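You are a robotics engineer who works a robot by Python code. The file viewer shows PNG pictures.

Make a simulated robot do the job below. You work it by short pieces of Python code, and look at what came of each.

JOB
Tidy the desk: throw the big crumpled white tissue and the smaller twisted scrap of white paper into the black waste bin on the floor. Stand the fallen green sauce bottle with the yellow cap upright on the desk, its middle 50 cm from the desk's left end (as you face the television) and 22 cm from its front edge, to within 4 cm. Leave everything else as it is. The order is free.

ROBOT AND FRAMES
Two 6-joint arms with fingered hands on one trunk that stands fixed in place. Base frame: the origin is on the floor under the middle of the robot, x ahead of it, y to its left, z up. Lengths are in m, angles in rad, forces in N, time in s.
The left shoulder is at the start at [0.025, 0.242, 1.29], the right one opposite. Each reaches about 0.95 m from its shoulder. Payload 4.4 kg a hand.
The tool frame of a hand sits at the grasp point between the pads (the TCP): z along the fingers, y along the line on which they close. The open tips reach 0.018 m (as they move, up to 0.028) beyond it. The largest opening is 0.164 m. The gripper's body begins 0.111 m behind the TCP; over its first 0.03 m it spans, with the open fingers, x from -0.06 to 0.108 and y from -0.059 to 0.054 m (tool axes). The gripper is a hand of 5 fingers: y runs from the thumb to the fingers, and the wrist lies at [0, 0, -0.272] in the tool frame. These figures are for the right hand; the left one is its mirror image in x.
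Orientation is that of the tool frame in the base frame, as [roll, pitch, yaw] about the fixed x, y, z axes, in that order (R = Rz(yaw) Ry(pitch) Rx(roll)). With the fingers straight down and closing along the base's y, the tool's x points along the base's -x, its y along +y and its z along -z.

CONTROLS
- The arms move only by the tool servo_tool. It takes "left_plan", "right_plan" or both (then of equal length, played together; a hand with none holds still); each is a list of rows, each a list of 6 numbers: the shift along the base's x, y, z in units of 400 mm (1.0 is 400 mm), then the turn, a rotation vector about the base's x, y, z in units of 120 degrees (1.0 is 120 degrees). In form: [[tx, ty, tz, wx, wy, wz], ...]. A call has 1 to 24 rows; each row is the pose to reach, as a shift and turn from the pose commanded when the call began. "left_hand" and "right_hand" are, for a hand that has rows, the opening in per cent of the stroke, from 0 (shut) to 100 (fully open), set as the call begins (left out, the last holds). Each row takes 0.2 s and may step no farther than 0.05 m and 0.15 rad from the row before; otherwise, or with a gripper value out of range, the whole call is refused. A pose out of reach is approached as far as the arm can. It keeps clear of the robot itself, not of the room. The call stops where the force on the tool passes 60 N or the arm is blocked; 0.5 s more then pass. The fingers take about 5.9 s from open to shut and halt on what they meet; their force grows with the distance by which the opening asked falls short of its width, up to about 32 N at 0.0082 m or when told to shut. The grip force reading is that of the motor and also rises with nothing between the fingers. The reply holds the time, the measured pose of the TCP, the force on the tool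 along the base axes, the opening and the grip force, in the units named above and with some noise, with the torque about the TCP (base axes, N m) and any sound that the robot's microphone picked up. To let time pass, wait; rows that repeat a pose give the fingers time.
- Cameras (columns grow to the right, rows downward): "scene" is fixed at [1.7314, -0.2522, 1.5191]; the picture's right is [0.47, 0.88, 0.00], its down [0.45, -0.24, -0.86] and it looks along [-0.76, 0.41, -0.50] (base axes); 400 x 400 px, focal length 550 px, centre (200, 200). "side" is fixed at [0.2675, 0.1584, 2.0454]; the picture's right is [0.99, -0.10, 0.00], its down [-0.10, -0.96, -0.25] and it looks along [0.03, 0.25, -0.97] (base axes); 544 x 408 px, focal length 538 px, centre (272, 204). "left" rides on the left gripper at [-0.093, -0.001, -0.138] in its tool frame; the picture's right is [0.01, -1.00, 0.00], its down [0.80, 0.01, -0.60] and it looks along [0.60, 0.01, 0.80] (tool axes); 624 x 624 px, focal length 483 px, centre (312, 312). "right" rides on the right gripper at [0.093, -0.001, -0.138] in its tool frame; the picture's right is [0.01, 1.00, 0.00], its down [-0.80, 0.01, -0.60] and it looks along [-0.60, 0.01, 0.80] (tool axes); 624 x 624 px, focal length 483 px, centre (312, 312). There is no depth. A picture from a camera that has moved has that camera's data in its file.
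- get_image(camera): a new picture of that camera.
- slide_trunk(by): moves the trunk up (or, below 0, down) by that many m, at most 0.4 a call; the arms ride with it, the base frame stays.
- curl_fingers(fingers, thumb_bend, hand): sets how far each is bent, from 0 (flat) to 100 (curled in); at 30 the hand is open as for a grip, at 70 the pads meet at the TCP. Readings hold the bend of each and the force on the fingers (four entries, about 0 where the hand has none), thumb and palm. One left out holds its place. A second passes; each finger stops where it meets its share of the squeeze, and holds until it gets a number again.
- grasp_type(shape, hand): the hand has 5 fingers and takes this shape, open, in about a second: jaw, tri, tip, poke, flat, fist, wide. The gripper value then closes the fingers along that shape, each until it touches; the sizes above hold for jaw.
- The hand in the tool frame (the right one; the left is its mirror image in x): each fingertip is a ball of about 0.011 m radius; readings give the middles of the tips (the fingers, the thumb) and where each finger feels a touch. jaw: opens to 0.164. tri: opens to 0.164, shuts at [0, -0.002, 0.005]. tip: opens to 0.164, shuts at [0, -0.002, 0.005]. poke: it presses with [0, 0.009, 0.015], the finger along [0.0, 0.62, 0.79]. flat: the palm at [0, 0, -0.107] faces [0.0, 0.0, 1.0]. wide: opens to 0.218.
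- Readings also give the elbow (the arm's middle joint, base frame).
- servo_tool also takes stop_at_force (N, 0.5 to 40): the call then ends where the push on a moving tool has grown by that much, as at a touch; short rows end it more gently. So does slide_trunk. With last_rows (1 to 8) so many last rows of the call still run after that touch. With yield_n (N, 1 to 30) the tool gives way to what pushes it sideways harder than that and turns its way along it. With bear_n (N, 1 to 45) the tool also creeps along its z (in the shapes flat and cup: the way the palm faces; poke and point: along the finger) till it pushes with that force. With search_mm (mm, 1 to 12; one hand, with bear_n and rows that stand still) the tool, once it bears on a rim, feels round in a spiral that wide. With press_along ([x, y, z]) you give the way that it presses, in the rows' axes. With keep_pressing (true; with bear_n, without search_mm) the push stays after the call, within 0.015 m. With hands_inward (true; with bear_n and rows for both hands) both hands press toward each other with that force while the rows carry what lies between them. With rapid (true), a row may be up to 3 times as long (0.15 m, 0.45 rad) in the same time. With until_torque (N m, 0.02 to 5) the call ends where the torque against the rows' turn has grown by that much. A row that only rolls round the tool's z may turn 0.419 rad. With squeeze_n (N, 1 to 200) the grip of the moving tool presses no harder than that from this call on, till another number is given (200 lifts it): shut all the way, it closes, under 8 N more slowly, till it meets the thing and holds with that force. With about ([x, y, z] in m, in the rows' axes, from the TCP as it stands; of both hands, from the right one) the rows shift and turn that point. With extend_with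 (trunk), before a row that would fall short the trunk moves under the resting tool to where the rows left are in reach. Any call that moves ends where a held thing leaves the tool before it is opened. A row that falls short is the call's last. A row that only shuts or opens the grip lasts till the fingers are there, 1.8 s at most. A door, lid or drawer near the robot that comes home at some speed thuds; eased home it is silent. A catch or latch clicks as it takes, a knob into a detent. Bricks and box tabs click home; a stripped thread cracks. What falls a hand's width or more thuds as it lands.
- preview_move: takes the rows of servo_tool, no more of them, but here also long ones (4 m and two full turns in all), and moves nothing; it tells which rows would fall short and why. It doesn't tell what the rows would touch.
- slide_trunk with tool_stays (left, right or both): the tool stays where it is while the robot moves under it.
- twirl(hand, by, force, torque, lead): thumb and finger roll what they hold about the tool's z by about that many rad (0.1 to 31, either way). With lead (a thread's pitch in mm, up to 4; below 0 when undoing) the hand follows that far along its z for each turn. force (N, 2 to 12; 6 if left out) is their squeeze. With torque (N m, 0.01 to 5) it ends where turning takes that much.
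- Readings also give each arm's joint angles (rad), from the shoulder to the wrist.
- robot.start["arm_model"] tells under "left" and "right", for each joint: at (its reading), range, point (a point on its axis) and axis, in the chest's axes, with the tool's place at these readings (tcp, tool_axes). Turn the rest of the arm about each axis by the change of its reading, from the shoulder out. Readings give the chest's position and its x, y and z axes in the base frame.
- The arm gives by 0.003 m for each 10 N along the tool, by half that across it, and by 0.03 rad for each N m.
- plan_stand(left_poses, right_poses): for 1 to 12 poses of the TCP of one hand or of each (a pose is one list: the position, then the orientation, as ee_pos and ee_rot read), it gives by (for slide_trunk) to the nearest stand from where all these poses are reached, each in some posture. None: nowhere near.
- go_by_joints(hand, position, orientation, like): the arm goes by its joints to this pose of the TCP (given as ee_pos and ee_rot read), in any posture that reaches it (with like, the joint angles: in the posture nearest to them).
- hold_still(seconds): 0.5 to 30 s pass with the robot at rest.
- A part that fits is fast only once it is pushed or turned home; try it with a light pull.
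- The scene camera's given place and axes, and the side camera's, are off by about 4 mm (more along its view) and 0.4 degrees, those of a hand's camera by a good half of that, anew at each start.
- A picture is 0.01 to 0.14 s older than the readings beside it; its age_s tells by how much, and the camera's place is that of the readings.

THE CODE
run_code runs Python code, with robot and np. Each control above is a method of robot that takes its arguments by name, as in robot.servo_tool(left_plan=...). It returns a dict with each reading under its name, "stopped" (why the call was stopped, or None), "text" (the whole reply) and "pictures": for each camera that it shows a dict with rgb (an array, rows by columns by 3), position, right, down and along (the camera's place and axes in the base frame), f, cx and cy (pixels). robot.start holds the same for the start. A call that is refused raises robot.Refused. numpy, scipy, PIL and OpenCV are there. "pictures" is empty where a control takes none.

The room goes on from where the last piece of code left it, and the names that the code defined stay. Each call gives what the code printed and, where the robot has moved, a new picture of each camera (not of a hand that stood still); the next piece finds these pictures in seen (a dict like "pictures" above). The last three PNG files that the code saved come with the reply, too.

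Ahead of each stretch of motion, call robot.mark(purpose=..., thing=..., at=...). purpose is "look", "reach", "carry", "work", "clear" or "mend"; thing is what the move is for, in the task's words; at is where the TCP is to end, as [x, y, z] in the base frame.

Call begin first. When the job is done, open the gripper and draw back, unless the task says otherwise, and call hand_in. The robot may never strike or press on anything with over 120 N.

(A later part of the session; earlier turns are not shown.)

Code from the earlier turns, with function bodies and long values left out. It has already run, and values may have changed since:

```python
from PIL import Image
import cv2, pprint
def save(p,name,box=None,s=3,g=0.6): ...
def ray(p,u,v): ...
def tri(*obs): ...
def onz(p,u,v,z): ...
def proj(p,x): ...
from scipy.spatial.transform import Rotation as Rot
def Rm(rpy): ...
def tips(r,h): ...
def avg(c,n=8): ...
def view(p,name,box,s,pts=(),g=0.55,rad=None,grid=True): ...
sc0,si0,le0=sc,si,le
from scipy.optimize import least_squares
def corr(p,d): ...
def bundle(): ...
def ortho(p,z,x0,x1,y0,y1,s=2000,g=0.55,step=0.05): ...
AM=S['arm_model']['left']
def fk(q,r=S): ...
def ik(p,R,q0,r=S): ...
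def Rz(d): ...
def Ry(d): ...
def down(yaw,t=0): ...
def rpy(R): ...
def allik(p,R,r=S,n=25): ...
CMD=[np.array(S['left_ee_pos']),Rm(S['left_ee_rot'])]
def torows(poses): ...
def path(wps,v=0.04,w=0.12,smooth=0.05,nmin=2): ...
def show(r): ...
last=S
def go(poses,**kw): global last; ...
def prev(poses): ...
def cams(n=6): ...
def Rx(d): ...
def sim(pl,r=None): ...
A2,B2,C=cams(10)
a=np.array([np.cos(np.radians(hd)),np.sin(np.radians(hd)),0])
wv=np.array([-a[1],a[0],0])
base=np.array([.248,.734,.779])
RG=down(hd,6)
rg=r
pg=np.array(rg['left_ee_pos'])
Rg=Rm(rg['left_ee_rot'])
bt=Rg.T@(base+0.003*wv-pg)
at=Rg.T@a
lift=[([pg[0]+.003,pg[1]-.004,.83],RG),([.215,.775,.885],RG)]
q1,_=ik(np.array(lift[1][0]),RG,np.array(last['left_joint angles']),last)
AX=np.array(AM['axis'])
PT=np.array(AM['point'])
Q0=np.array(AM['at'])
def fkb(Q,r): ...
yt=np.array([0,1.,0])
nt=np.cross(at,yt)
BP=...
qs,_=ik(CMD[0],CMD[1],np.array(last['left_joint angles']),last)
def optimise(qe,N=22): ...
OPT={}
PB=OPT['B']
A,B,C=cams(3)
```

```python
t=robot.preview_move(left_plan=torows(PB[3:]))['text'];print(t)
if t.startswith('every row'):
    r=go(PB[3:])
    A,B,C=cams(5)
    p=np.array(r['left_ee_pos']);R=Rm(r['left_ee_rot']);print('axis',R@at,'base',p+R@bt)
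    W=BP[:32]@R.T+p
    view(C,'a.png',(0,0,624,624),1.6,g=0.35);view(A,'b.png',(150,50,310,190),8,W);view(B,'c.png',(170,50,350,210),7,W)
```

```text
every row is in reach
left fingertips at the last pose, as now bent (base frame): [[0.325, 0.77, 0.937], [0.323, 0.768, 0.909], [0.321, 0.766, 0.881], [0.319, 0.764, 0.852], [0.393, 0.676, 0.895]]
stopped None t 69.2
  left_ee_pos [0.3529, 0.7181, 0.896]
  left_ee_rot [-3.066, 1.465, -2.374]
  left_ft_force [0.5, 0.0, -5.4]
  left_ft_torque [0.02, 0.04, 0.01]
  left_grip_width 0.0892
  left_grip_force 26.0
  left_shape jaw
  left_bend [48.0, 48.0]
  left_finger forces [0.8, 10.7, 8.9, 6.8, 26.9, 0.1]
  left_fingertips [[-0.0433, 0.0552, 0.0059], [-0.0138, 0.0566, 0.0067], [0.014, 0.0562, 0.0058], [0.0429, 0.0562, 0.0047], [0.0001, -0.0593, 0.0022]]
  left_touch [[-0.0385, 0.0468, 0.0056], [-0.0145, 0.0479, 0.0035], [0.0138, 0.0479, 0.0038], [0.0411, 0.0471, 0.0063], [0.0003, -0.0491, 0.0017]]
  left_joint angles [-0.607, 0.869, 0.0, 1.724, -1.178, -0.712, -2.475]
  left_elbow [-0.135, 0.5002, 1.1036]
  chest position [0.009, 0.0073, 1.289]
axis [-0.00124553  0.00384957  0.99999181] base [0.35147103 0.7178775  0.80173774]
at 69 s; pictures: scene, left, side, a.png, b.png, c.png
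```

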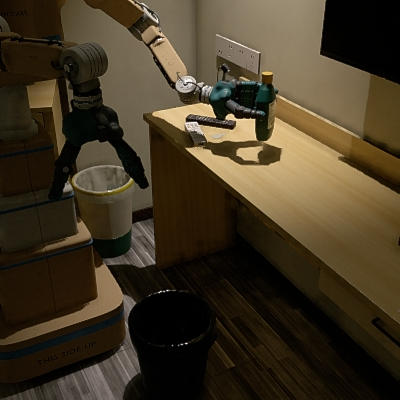

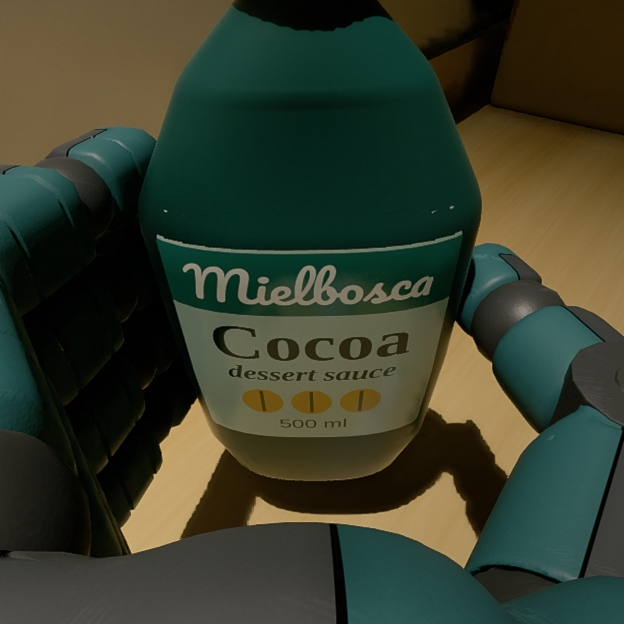

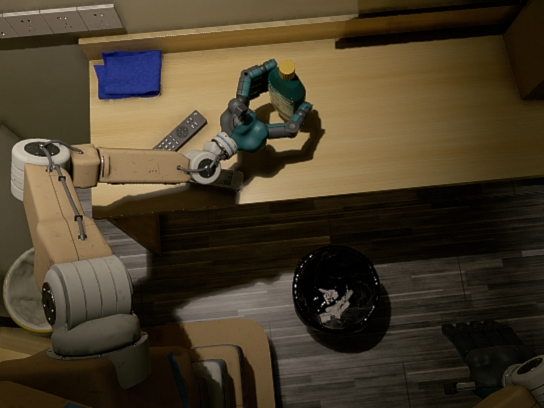

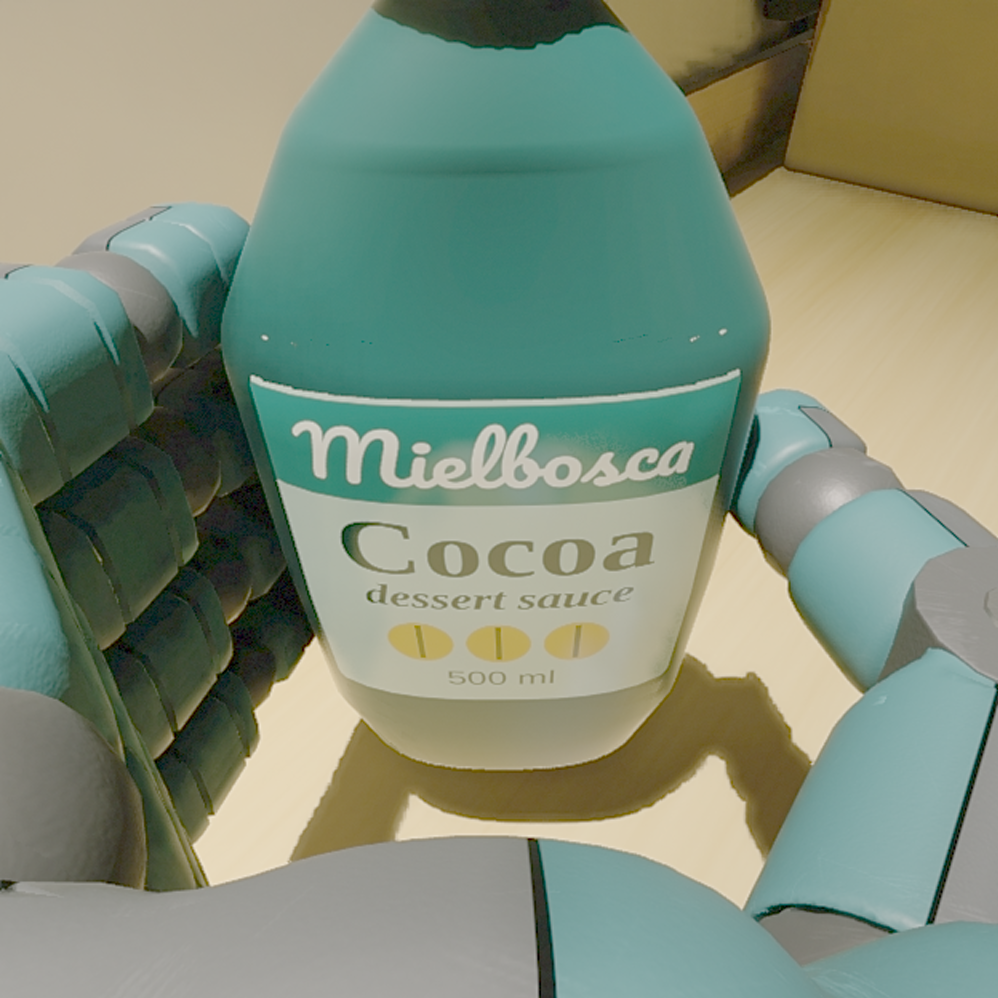

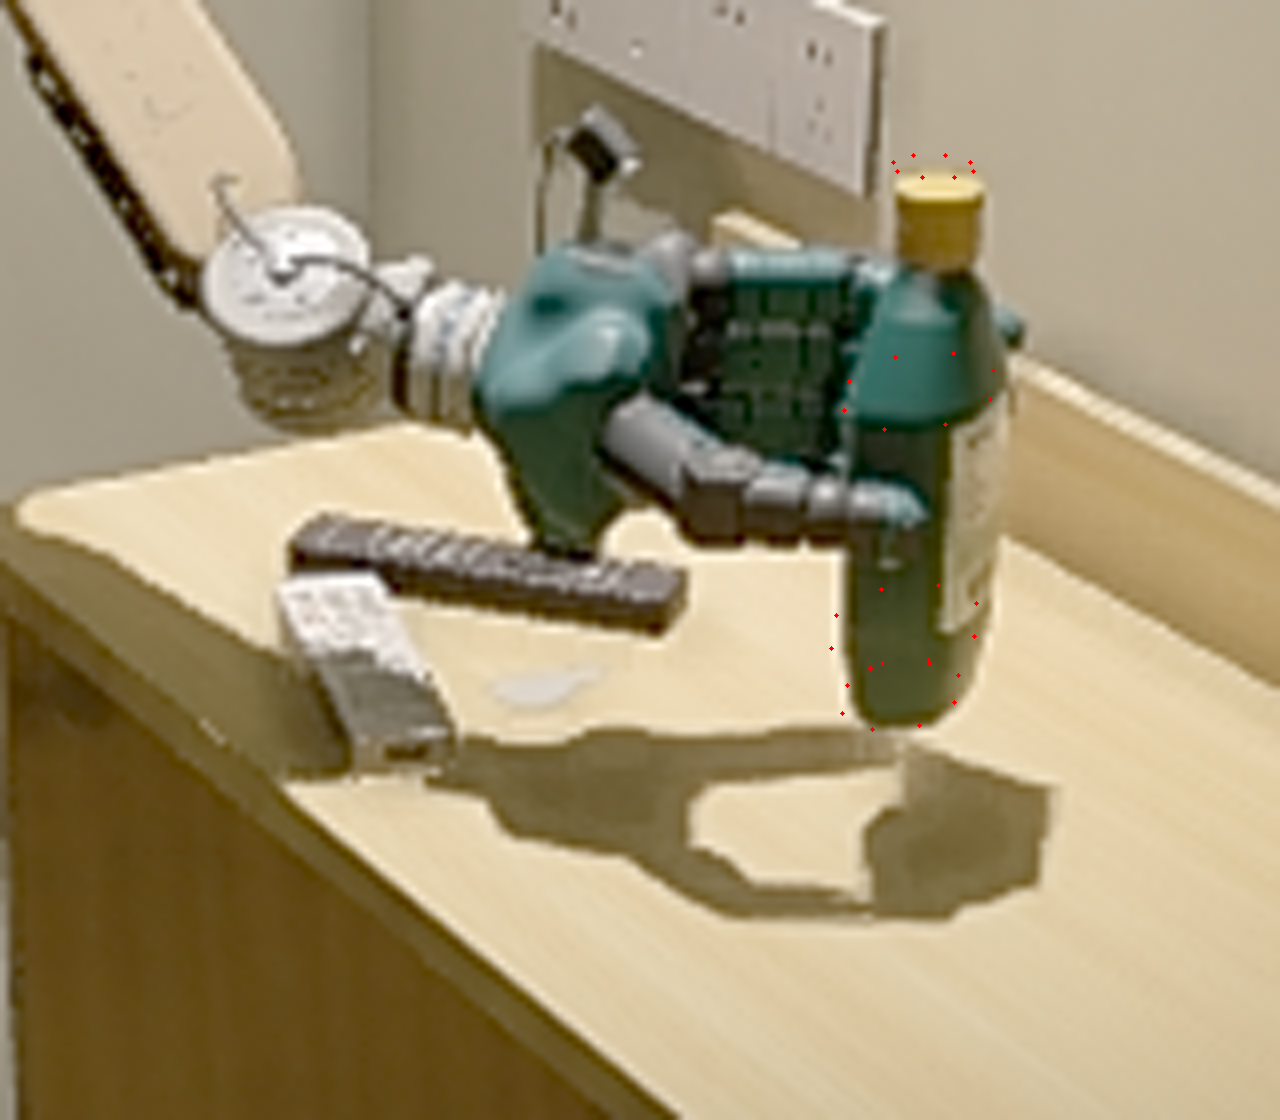

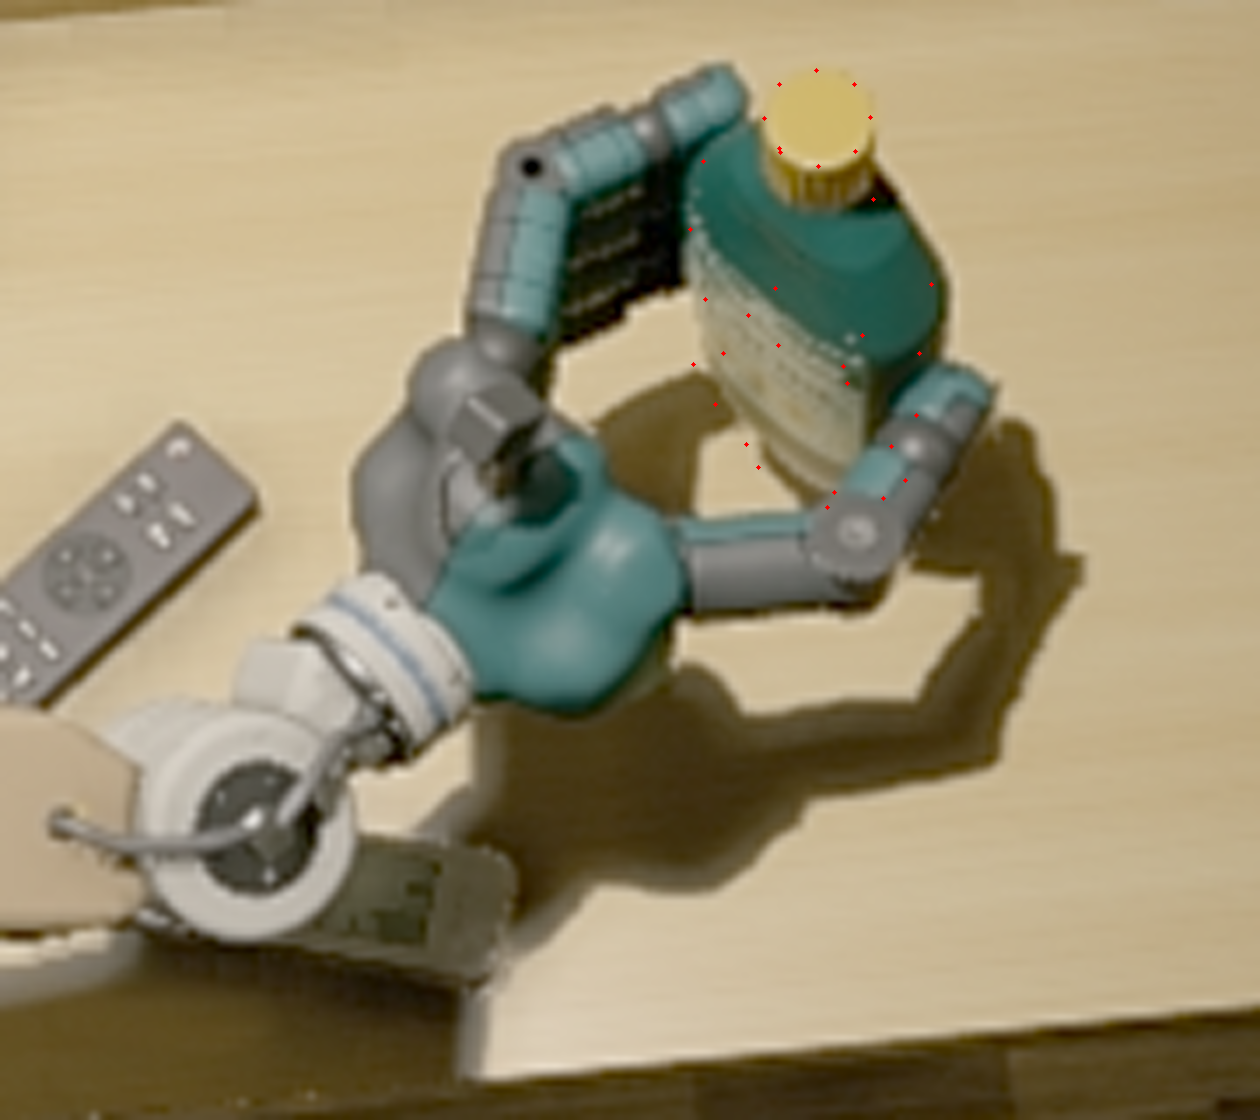

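```python
RE=CMD[1].copy()
zs=list(np.arange(.890,.850,-.005))+list(np.arange(.851,.832,-.002))
r=go([(np.array([.348,.721,z]),RE) for z in zs],stop_at_force=4.5)
p=np.array(r['left_ee_pos']);R=Rm(r['left_ee_rot']);print('axis',R@at,'base',p+R@bt)
A,B,C=cams(4);view(A,'b.png',(150,50,310,190),8)
```

```text
stopped stopped in row 15 (left hand): the force on the tool changed by as much as was asked; the commanded pose now lies on the row's line, as far along as the tool got t 72.8
  left_ee_pos [0.3509, 0.7199, 0.8471]
  left_ee_rot [-3.073, 1.468, -2.381]
  left_ft_force [0.4, -0.4, -1.3]
  left_ft_torque [-0.01, 0.02, 0.02]
  left_grip_width 0.0891
  left_grip_force 26.5
  left_shape jaw
  left_bend [48.0, 48.0]
  left_finger forces [0.9, 10.5, 8.8, 6.6, 27.3, 0.0]
  left_fingertips [[-0.0433, 0.0552, 0.0059], [-0.0138, 0.0566, 0.0067], [0.014, 0.0562, 0.0058], [0.0429, 0.0562, 0.0047], [0.0003, -0.0597, 0.0023]]
  left_touch [[-0.0385, 0.0481, 0.0053], [-0.0134, 0.0471, 0.003], [0.0142, 0.0474, 0.0034], [0.0418, 0.0469, 0.0059], [0.0005, -0.0492, 0.0014]]
  left_joint angles [-0.532, 0.745, 0.0, 1.56, -1.4, -0.641, -2.347]
  left_elbow [-0.1262, 0.4749, 1.0607]
  chest position [0.0084, 0.0051, 1.2885]
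axis [-0.00290723  0.00124787  0.999995  ] base [0.34962768 0.71992281 0.75283523]
at 73 s; pictures: scene, left, side, b.png
```

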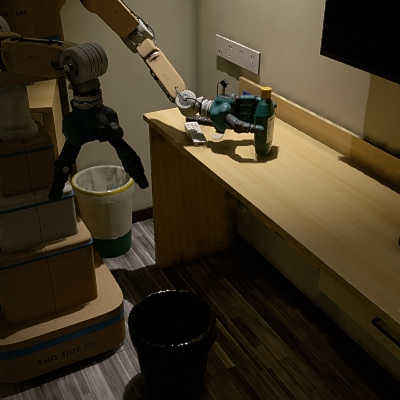

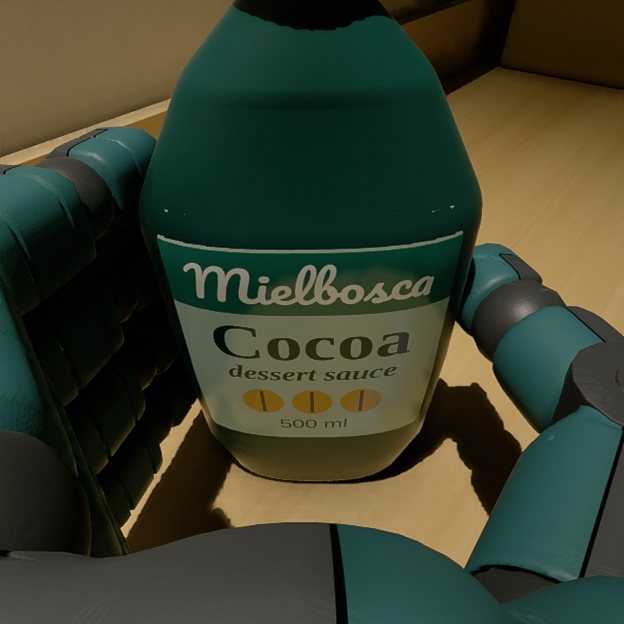

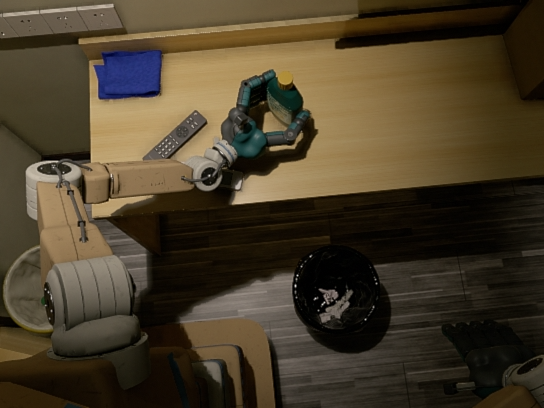

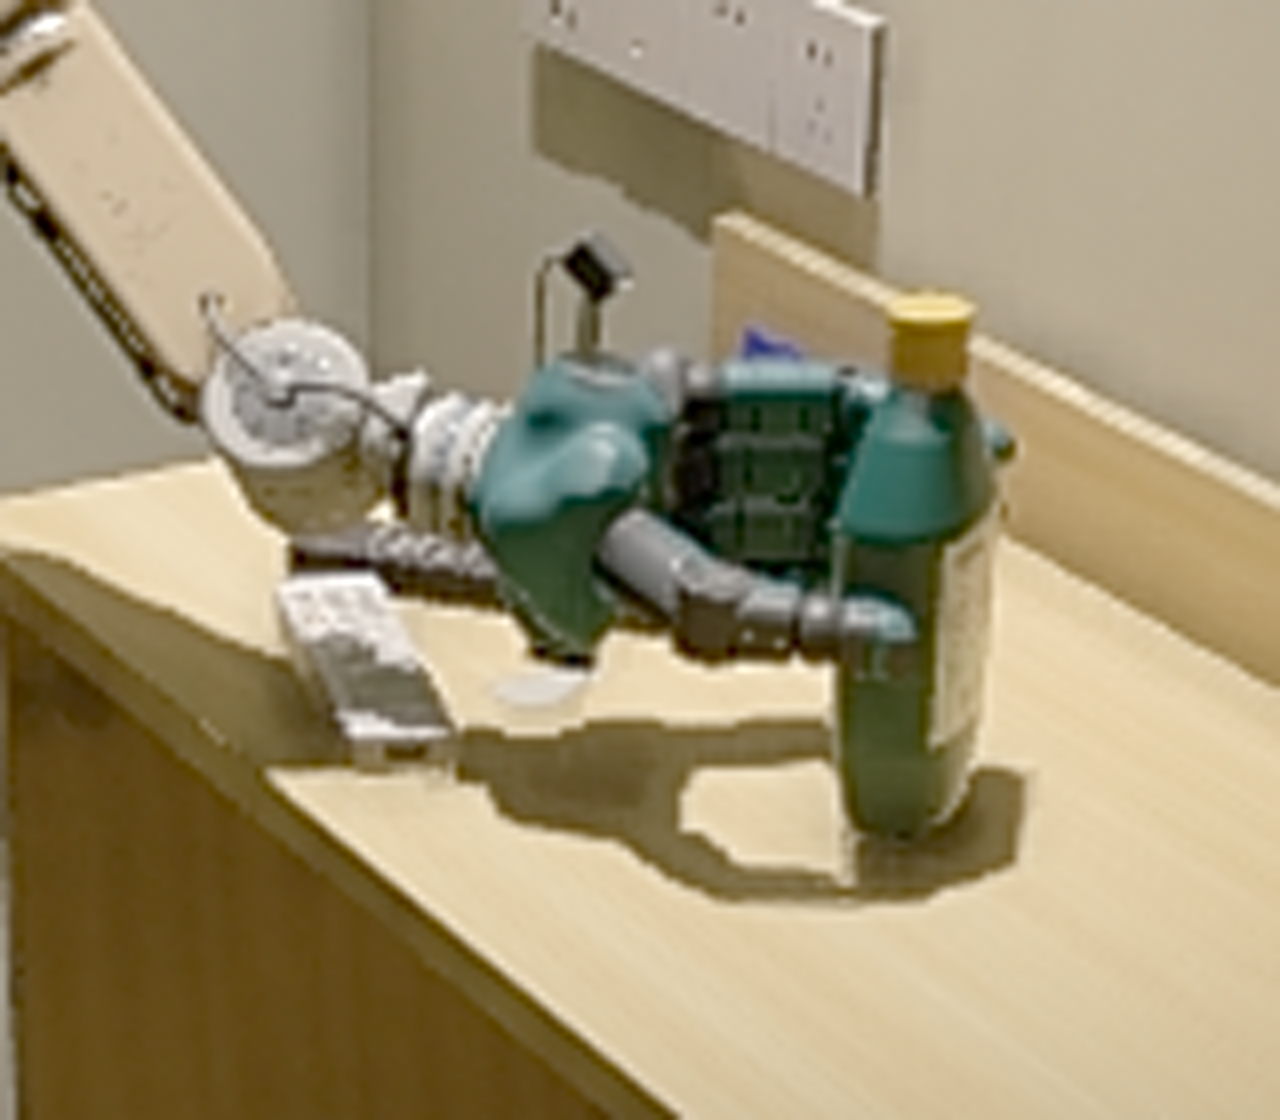

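```python
d=np.array([np.cos(np.radians(40)),np.sin(np.radians(40)),0])
pe=CMD[0]-0.105*d+[0,0,0.07]
pl=path([(pe,CMD[1].copy())],v=0.022)
sim(pl);t=robot.preview_move(left_plan=torows(pl))['text'];print(t)
robot.mark(purpose='clear',thing='green sauce bottle with the yellow cap',at=[float(x) for x in pe])
r=go([tuple(CMD)],left_hand=92)
if t.startswith('every row') and not r['stopped'] and r['left_grip_width']>0.13 and max(r['left_finger forces'])<0.5:
    r=go(pl)
```

```text
[0.346 0.716 0.851] [-0.53  0.74  0.    1.56 -1.39 -0.64 -2.36] 0.0 el [-0.13  0.47  1.06] wr [0.14 0.54 0.88]
[0.335 0.707 0.861] [-0.57  0.75  0.    1.62 -1.36 -0.66 -2.39] 0.0 el [-0.14  0.47  1.07] wr [0.13 0.53 0.89]
[0.323 0.696 0.871] [-0.63  0.77  0.    1.69 -1.32 -0.69 -2.42] 0.0 el [-0.15  0.47  1.08] wr [0.11 0.52 0.9 ]
[0.311 0.686 0.882] [-0.68  0.78  0.    1.76 -1.3  -0.72 -2.44] 0.0 el [-0.17  0.47  1.09] wr [0.1  0.51 0.91]
[0.298 0.676 0.893] [-0.73  0.79  0.    1.83 -1.28 -0.75 -2.46] 0.0 el [-0.18  0.47  1.1 ] wr [0.09 0.5  0.92]
[0.286 0.666 0.903] [-0.78  0.8   0.    1.89 -1.27 -0.78 -2.47] 0.0 el [-0.19  0.47  1.12] wr [0.08 0.49 0.93]
[0.275 0.657 0.913] [-0.82  0.81  0.    1.94 -1.26 -0.81 -2.48] 0.0 el [-0.2   0.47  1.13] wr [0.07 0.48 0.94]
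[0.27  0.652 0.917] [-0.84  0.81  0.    1.96 -1.26 -0.82 -2.48] 0.0 el [-0.21  0.47  1.13] wr [0.06 0.48 0.95]
every row is in reach
left fingertips at the last pose, as now bent (base frame): [[0.243, 0.702, 0.958], [0.24, 0.7, 0.93], [0.238, 0.698, 0.902], [0.236, 0.696, 0.873], [0.311, 0.608, 0.916]]
stopped None t 74.5
  left_ee_pos [0.3507, 0.7201, 0.8475]
  left_ee_rot [-3.067, 1.467, -2.376]
  left_ft_force [-0.4, 0.3, -0.6]
  left_mean force [0.27, -0.2, -0.54]
  left_ft_torque [0.01, 0.05, 0.02]
  left_grip_width 0.151
  left_grip_force 0.1
  left_shape jaw
  left_bend [33.0, 33.0]
  left_finger forces [0.0, 0.0, 0.0, 0.1, 0.1, 0.0]
  left_fingertips [[-0.043, 0.0868, 0.007], [-0.0144, 0.0868, 0.0068], [0.014, 0.0868, 0.0066], [0.0426, 0.0873, 0.0068], [-0.0003, -0.0909, 0.003]]
  left_joint angles [-0.531, 0.745, 0.0, 1.559, -1.401, -0.641, -2.344]
  left_elbow [-0.1243, 0.4705, 1.0634]
  chest position [0.0081, 0.005, 1.2886]
stopped None t 76.6
  left_ee_pos [0.27, 0.6532, 0.9172]
  left_ee_rot [-3.102, 1.47, -2.41]
  left_ft_force [-0.1, 0.3, -0.3]
  left_ft_torque [0.03, 0.0, -0.01]
  left_grip_width 0.1511
  left_grip_force 0.1
  left_shape jaw
  left_bend [33.0, 33.0]
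  left_finger forces [0.0, 0.0, 0.1, 0.0, 0.0, 0.0]
  left_fingertips [[-0.043, 0.0868, 0.007], [-0.0144, 0.0868, 0.0068], [0.014, 0.0868, 0.0066], [0.0426, 0.0873, 0.0068], [-0.0003, -0.0909, 0.003]]
  left_joint angles [-0.866, 0.813, 0.0, 1.983, -1.271, -0.833, -2.475]
  left_elbow [-0.207, 0.4739, 1.1355]
  chest position [0.0079, 0.0052, 1.2892]
at 77 s; pictures: scene, left, side
```

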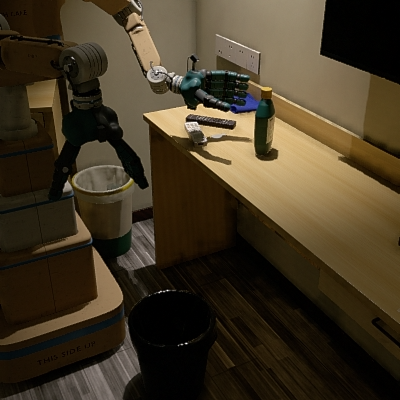

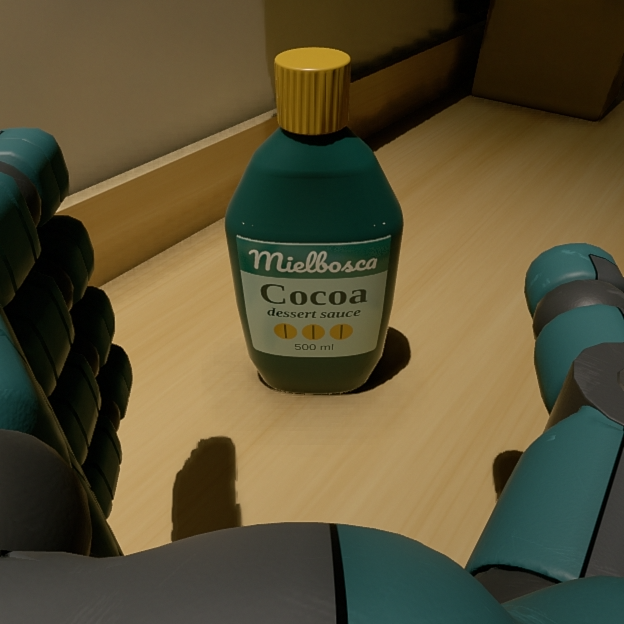

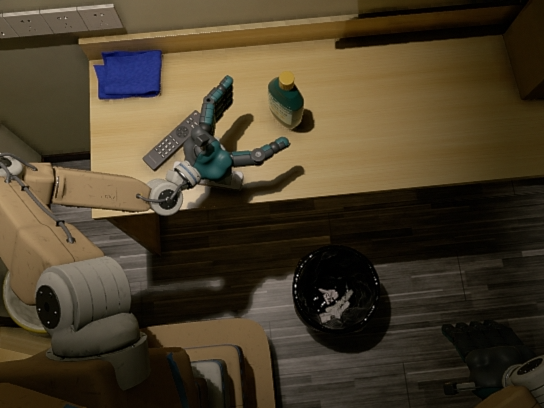

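```python
A,B,C=cams(6)
x,e=tri((B,287,77.5),(C,313,59),(A,266.8,88.5));print('cap',x,e,'from left end',x[0]+.150,'from front',x[1]-.501)
def crop(p,b,s): return cv2.resize((255*(p['rgb'][b[1]:b[3],b[0]:b[2]]/255.)**.5).astype(np.uint8),None,fx=s,fy=s,interpolation=cv2.INTER_CUBIC)
Image.fromarray(np.hstack([crop(B2,(80,30,400,350),2.5),crop(B,(80,30,400,350),2.5)])).save('a.png')
Image.fromarray(np.hstack([crop(sc0,(170,70,300,190),6),crop(A,(170,70,300,190),6)])).save('b.png')
```

```text
cap [0.3526 0.7231 0.964 ] [0.0013, 0.0015, 0.0013] from left end 0.5026 from front 0.22209999999999996
at 77 s; pictures: a.png, b.png
```

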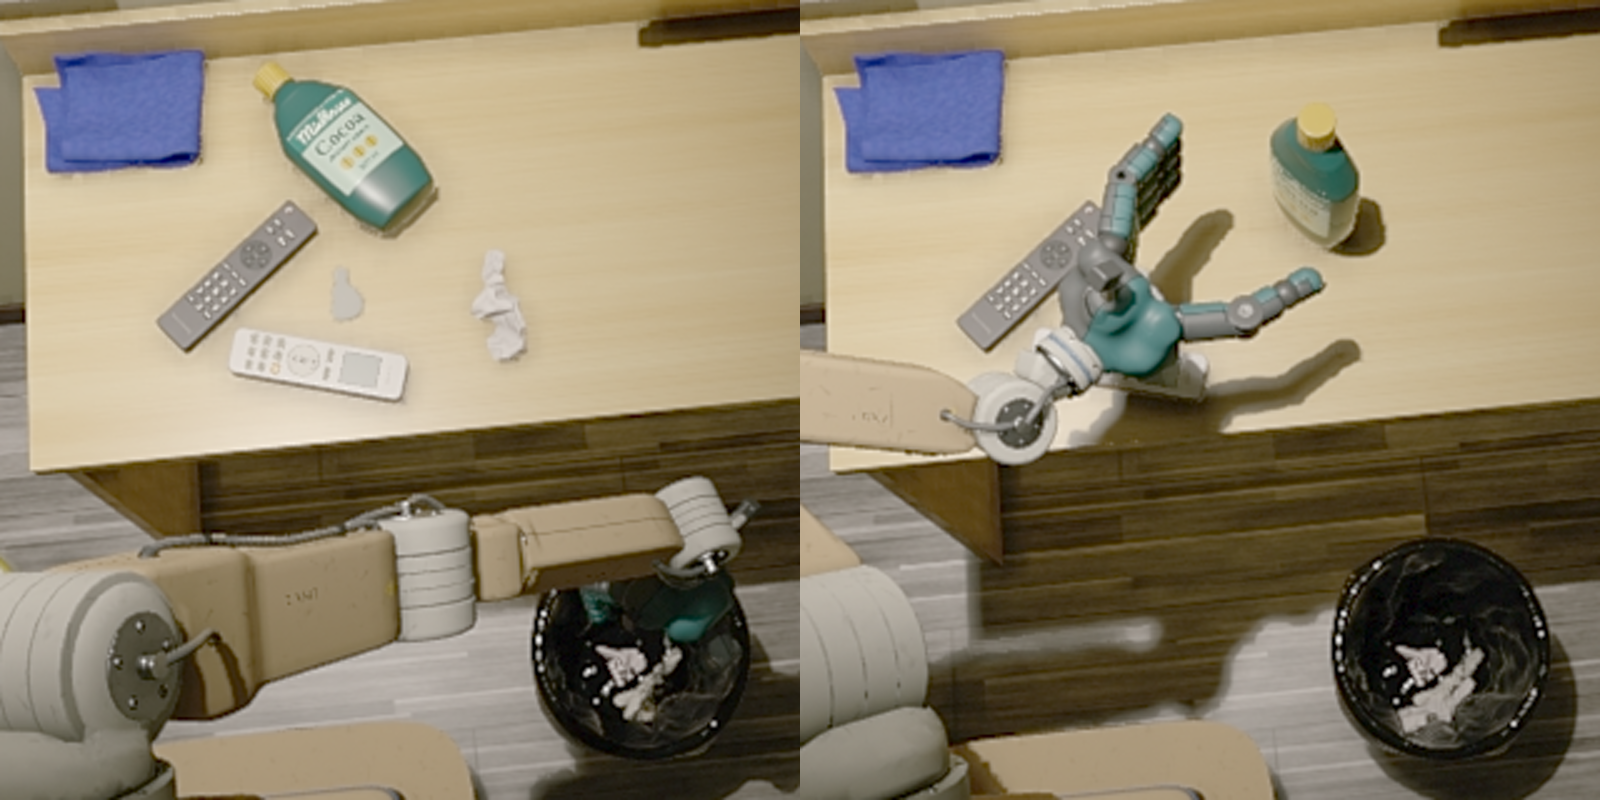

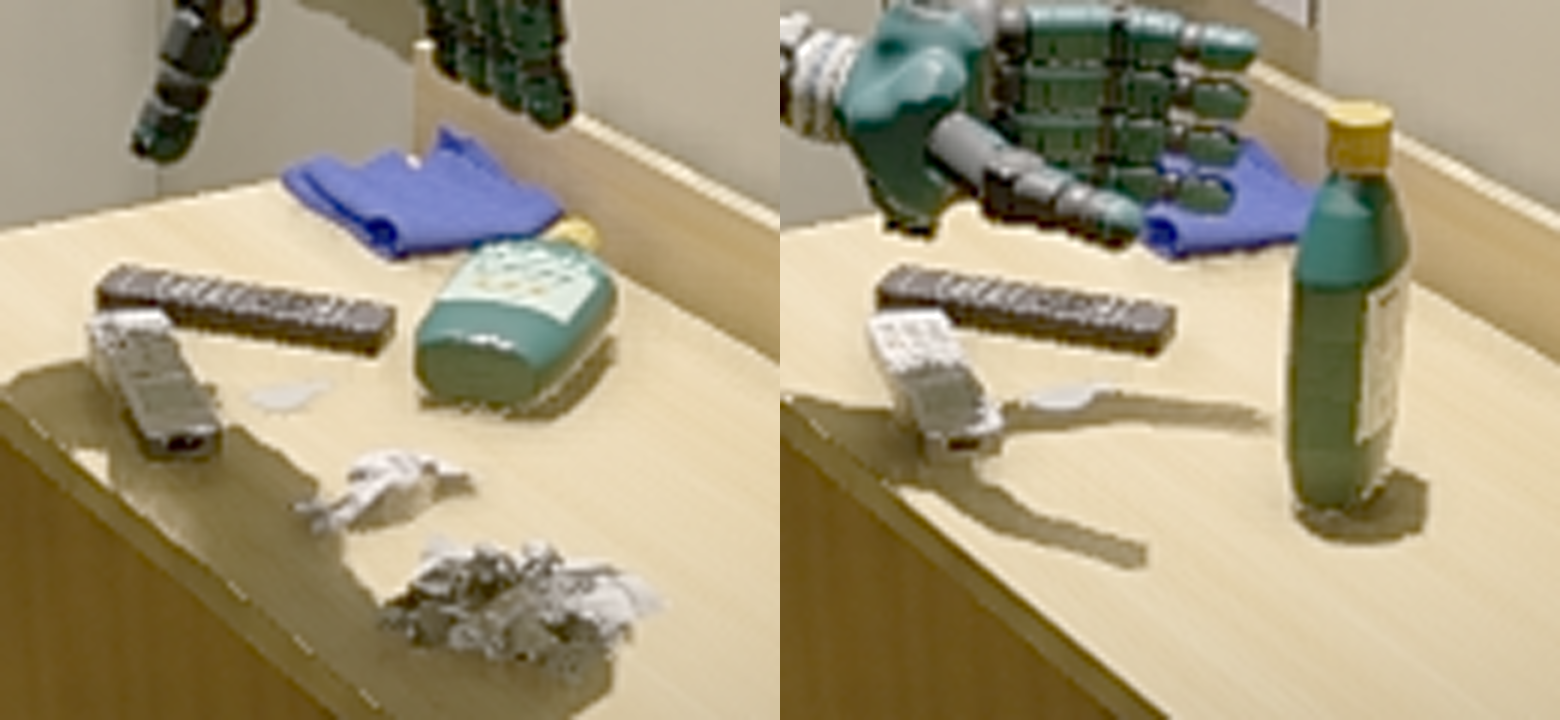

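Request:
hand_in()

```text
Handed in.
```

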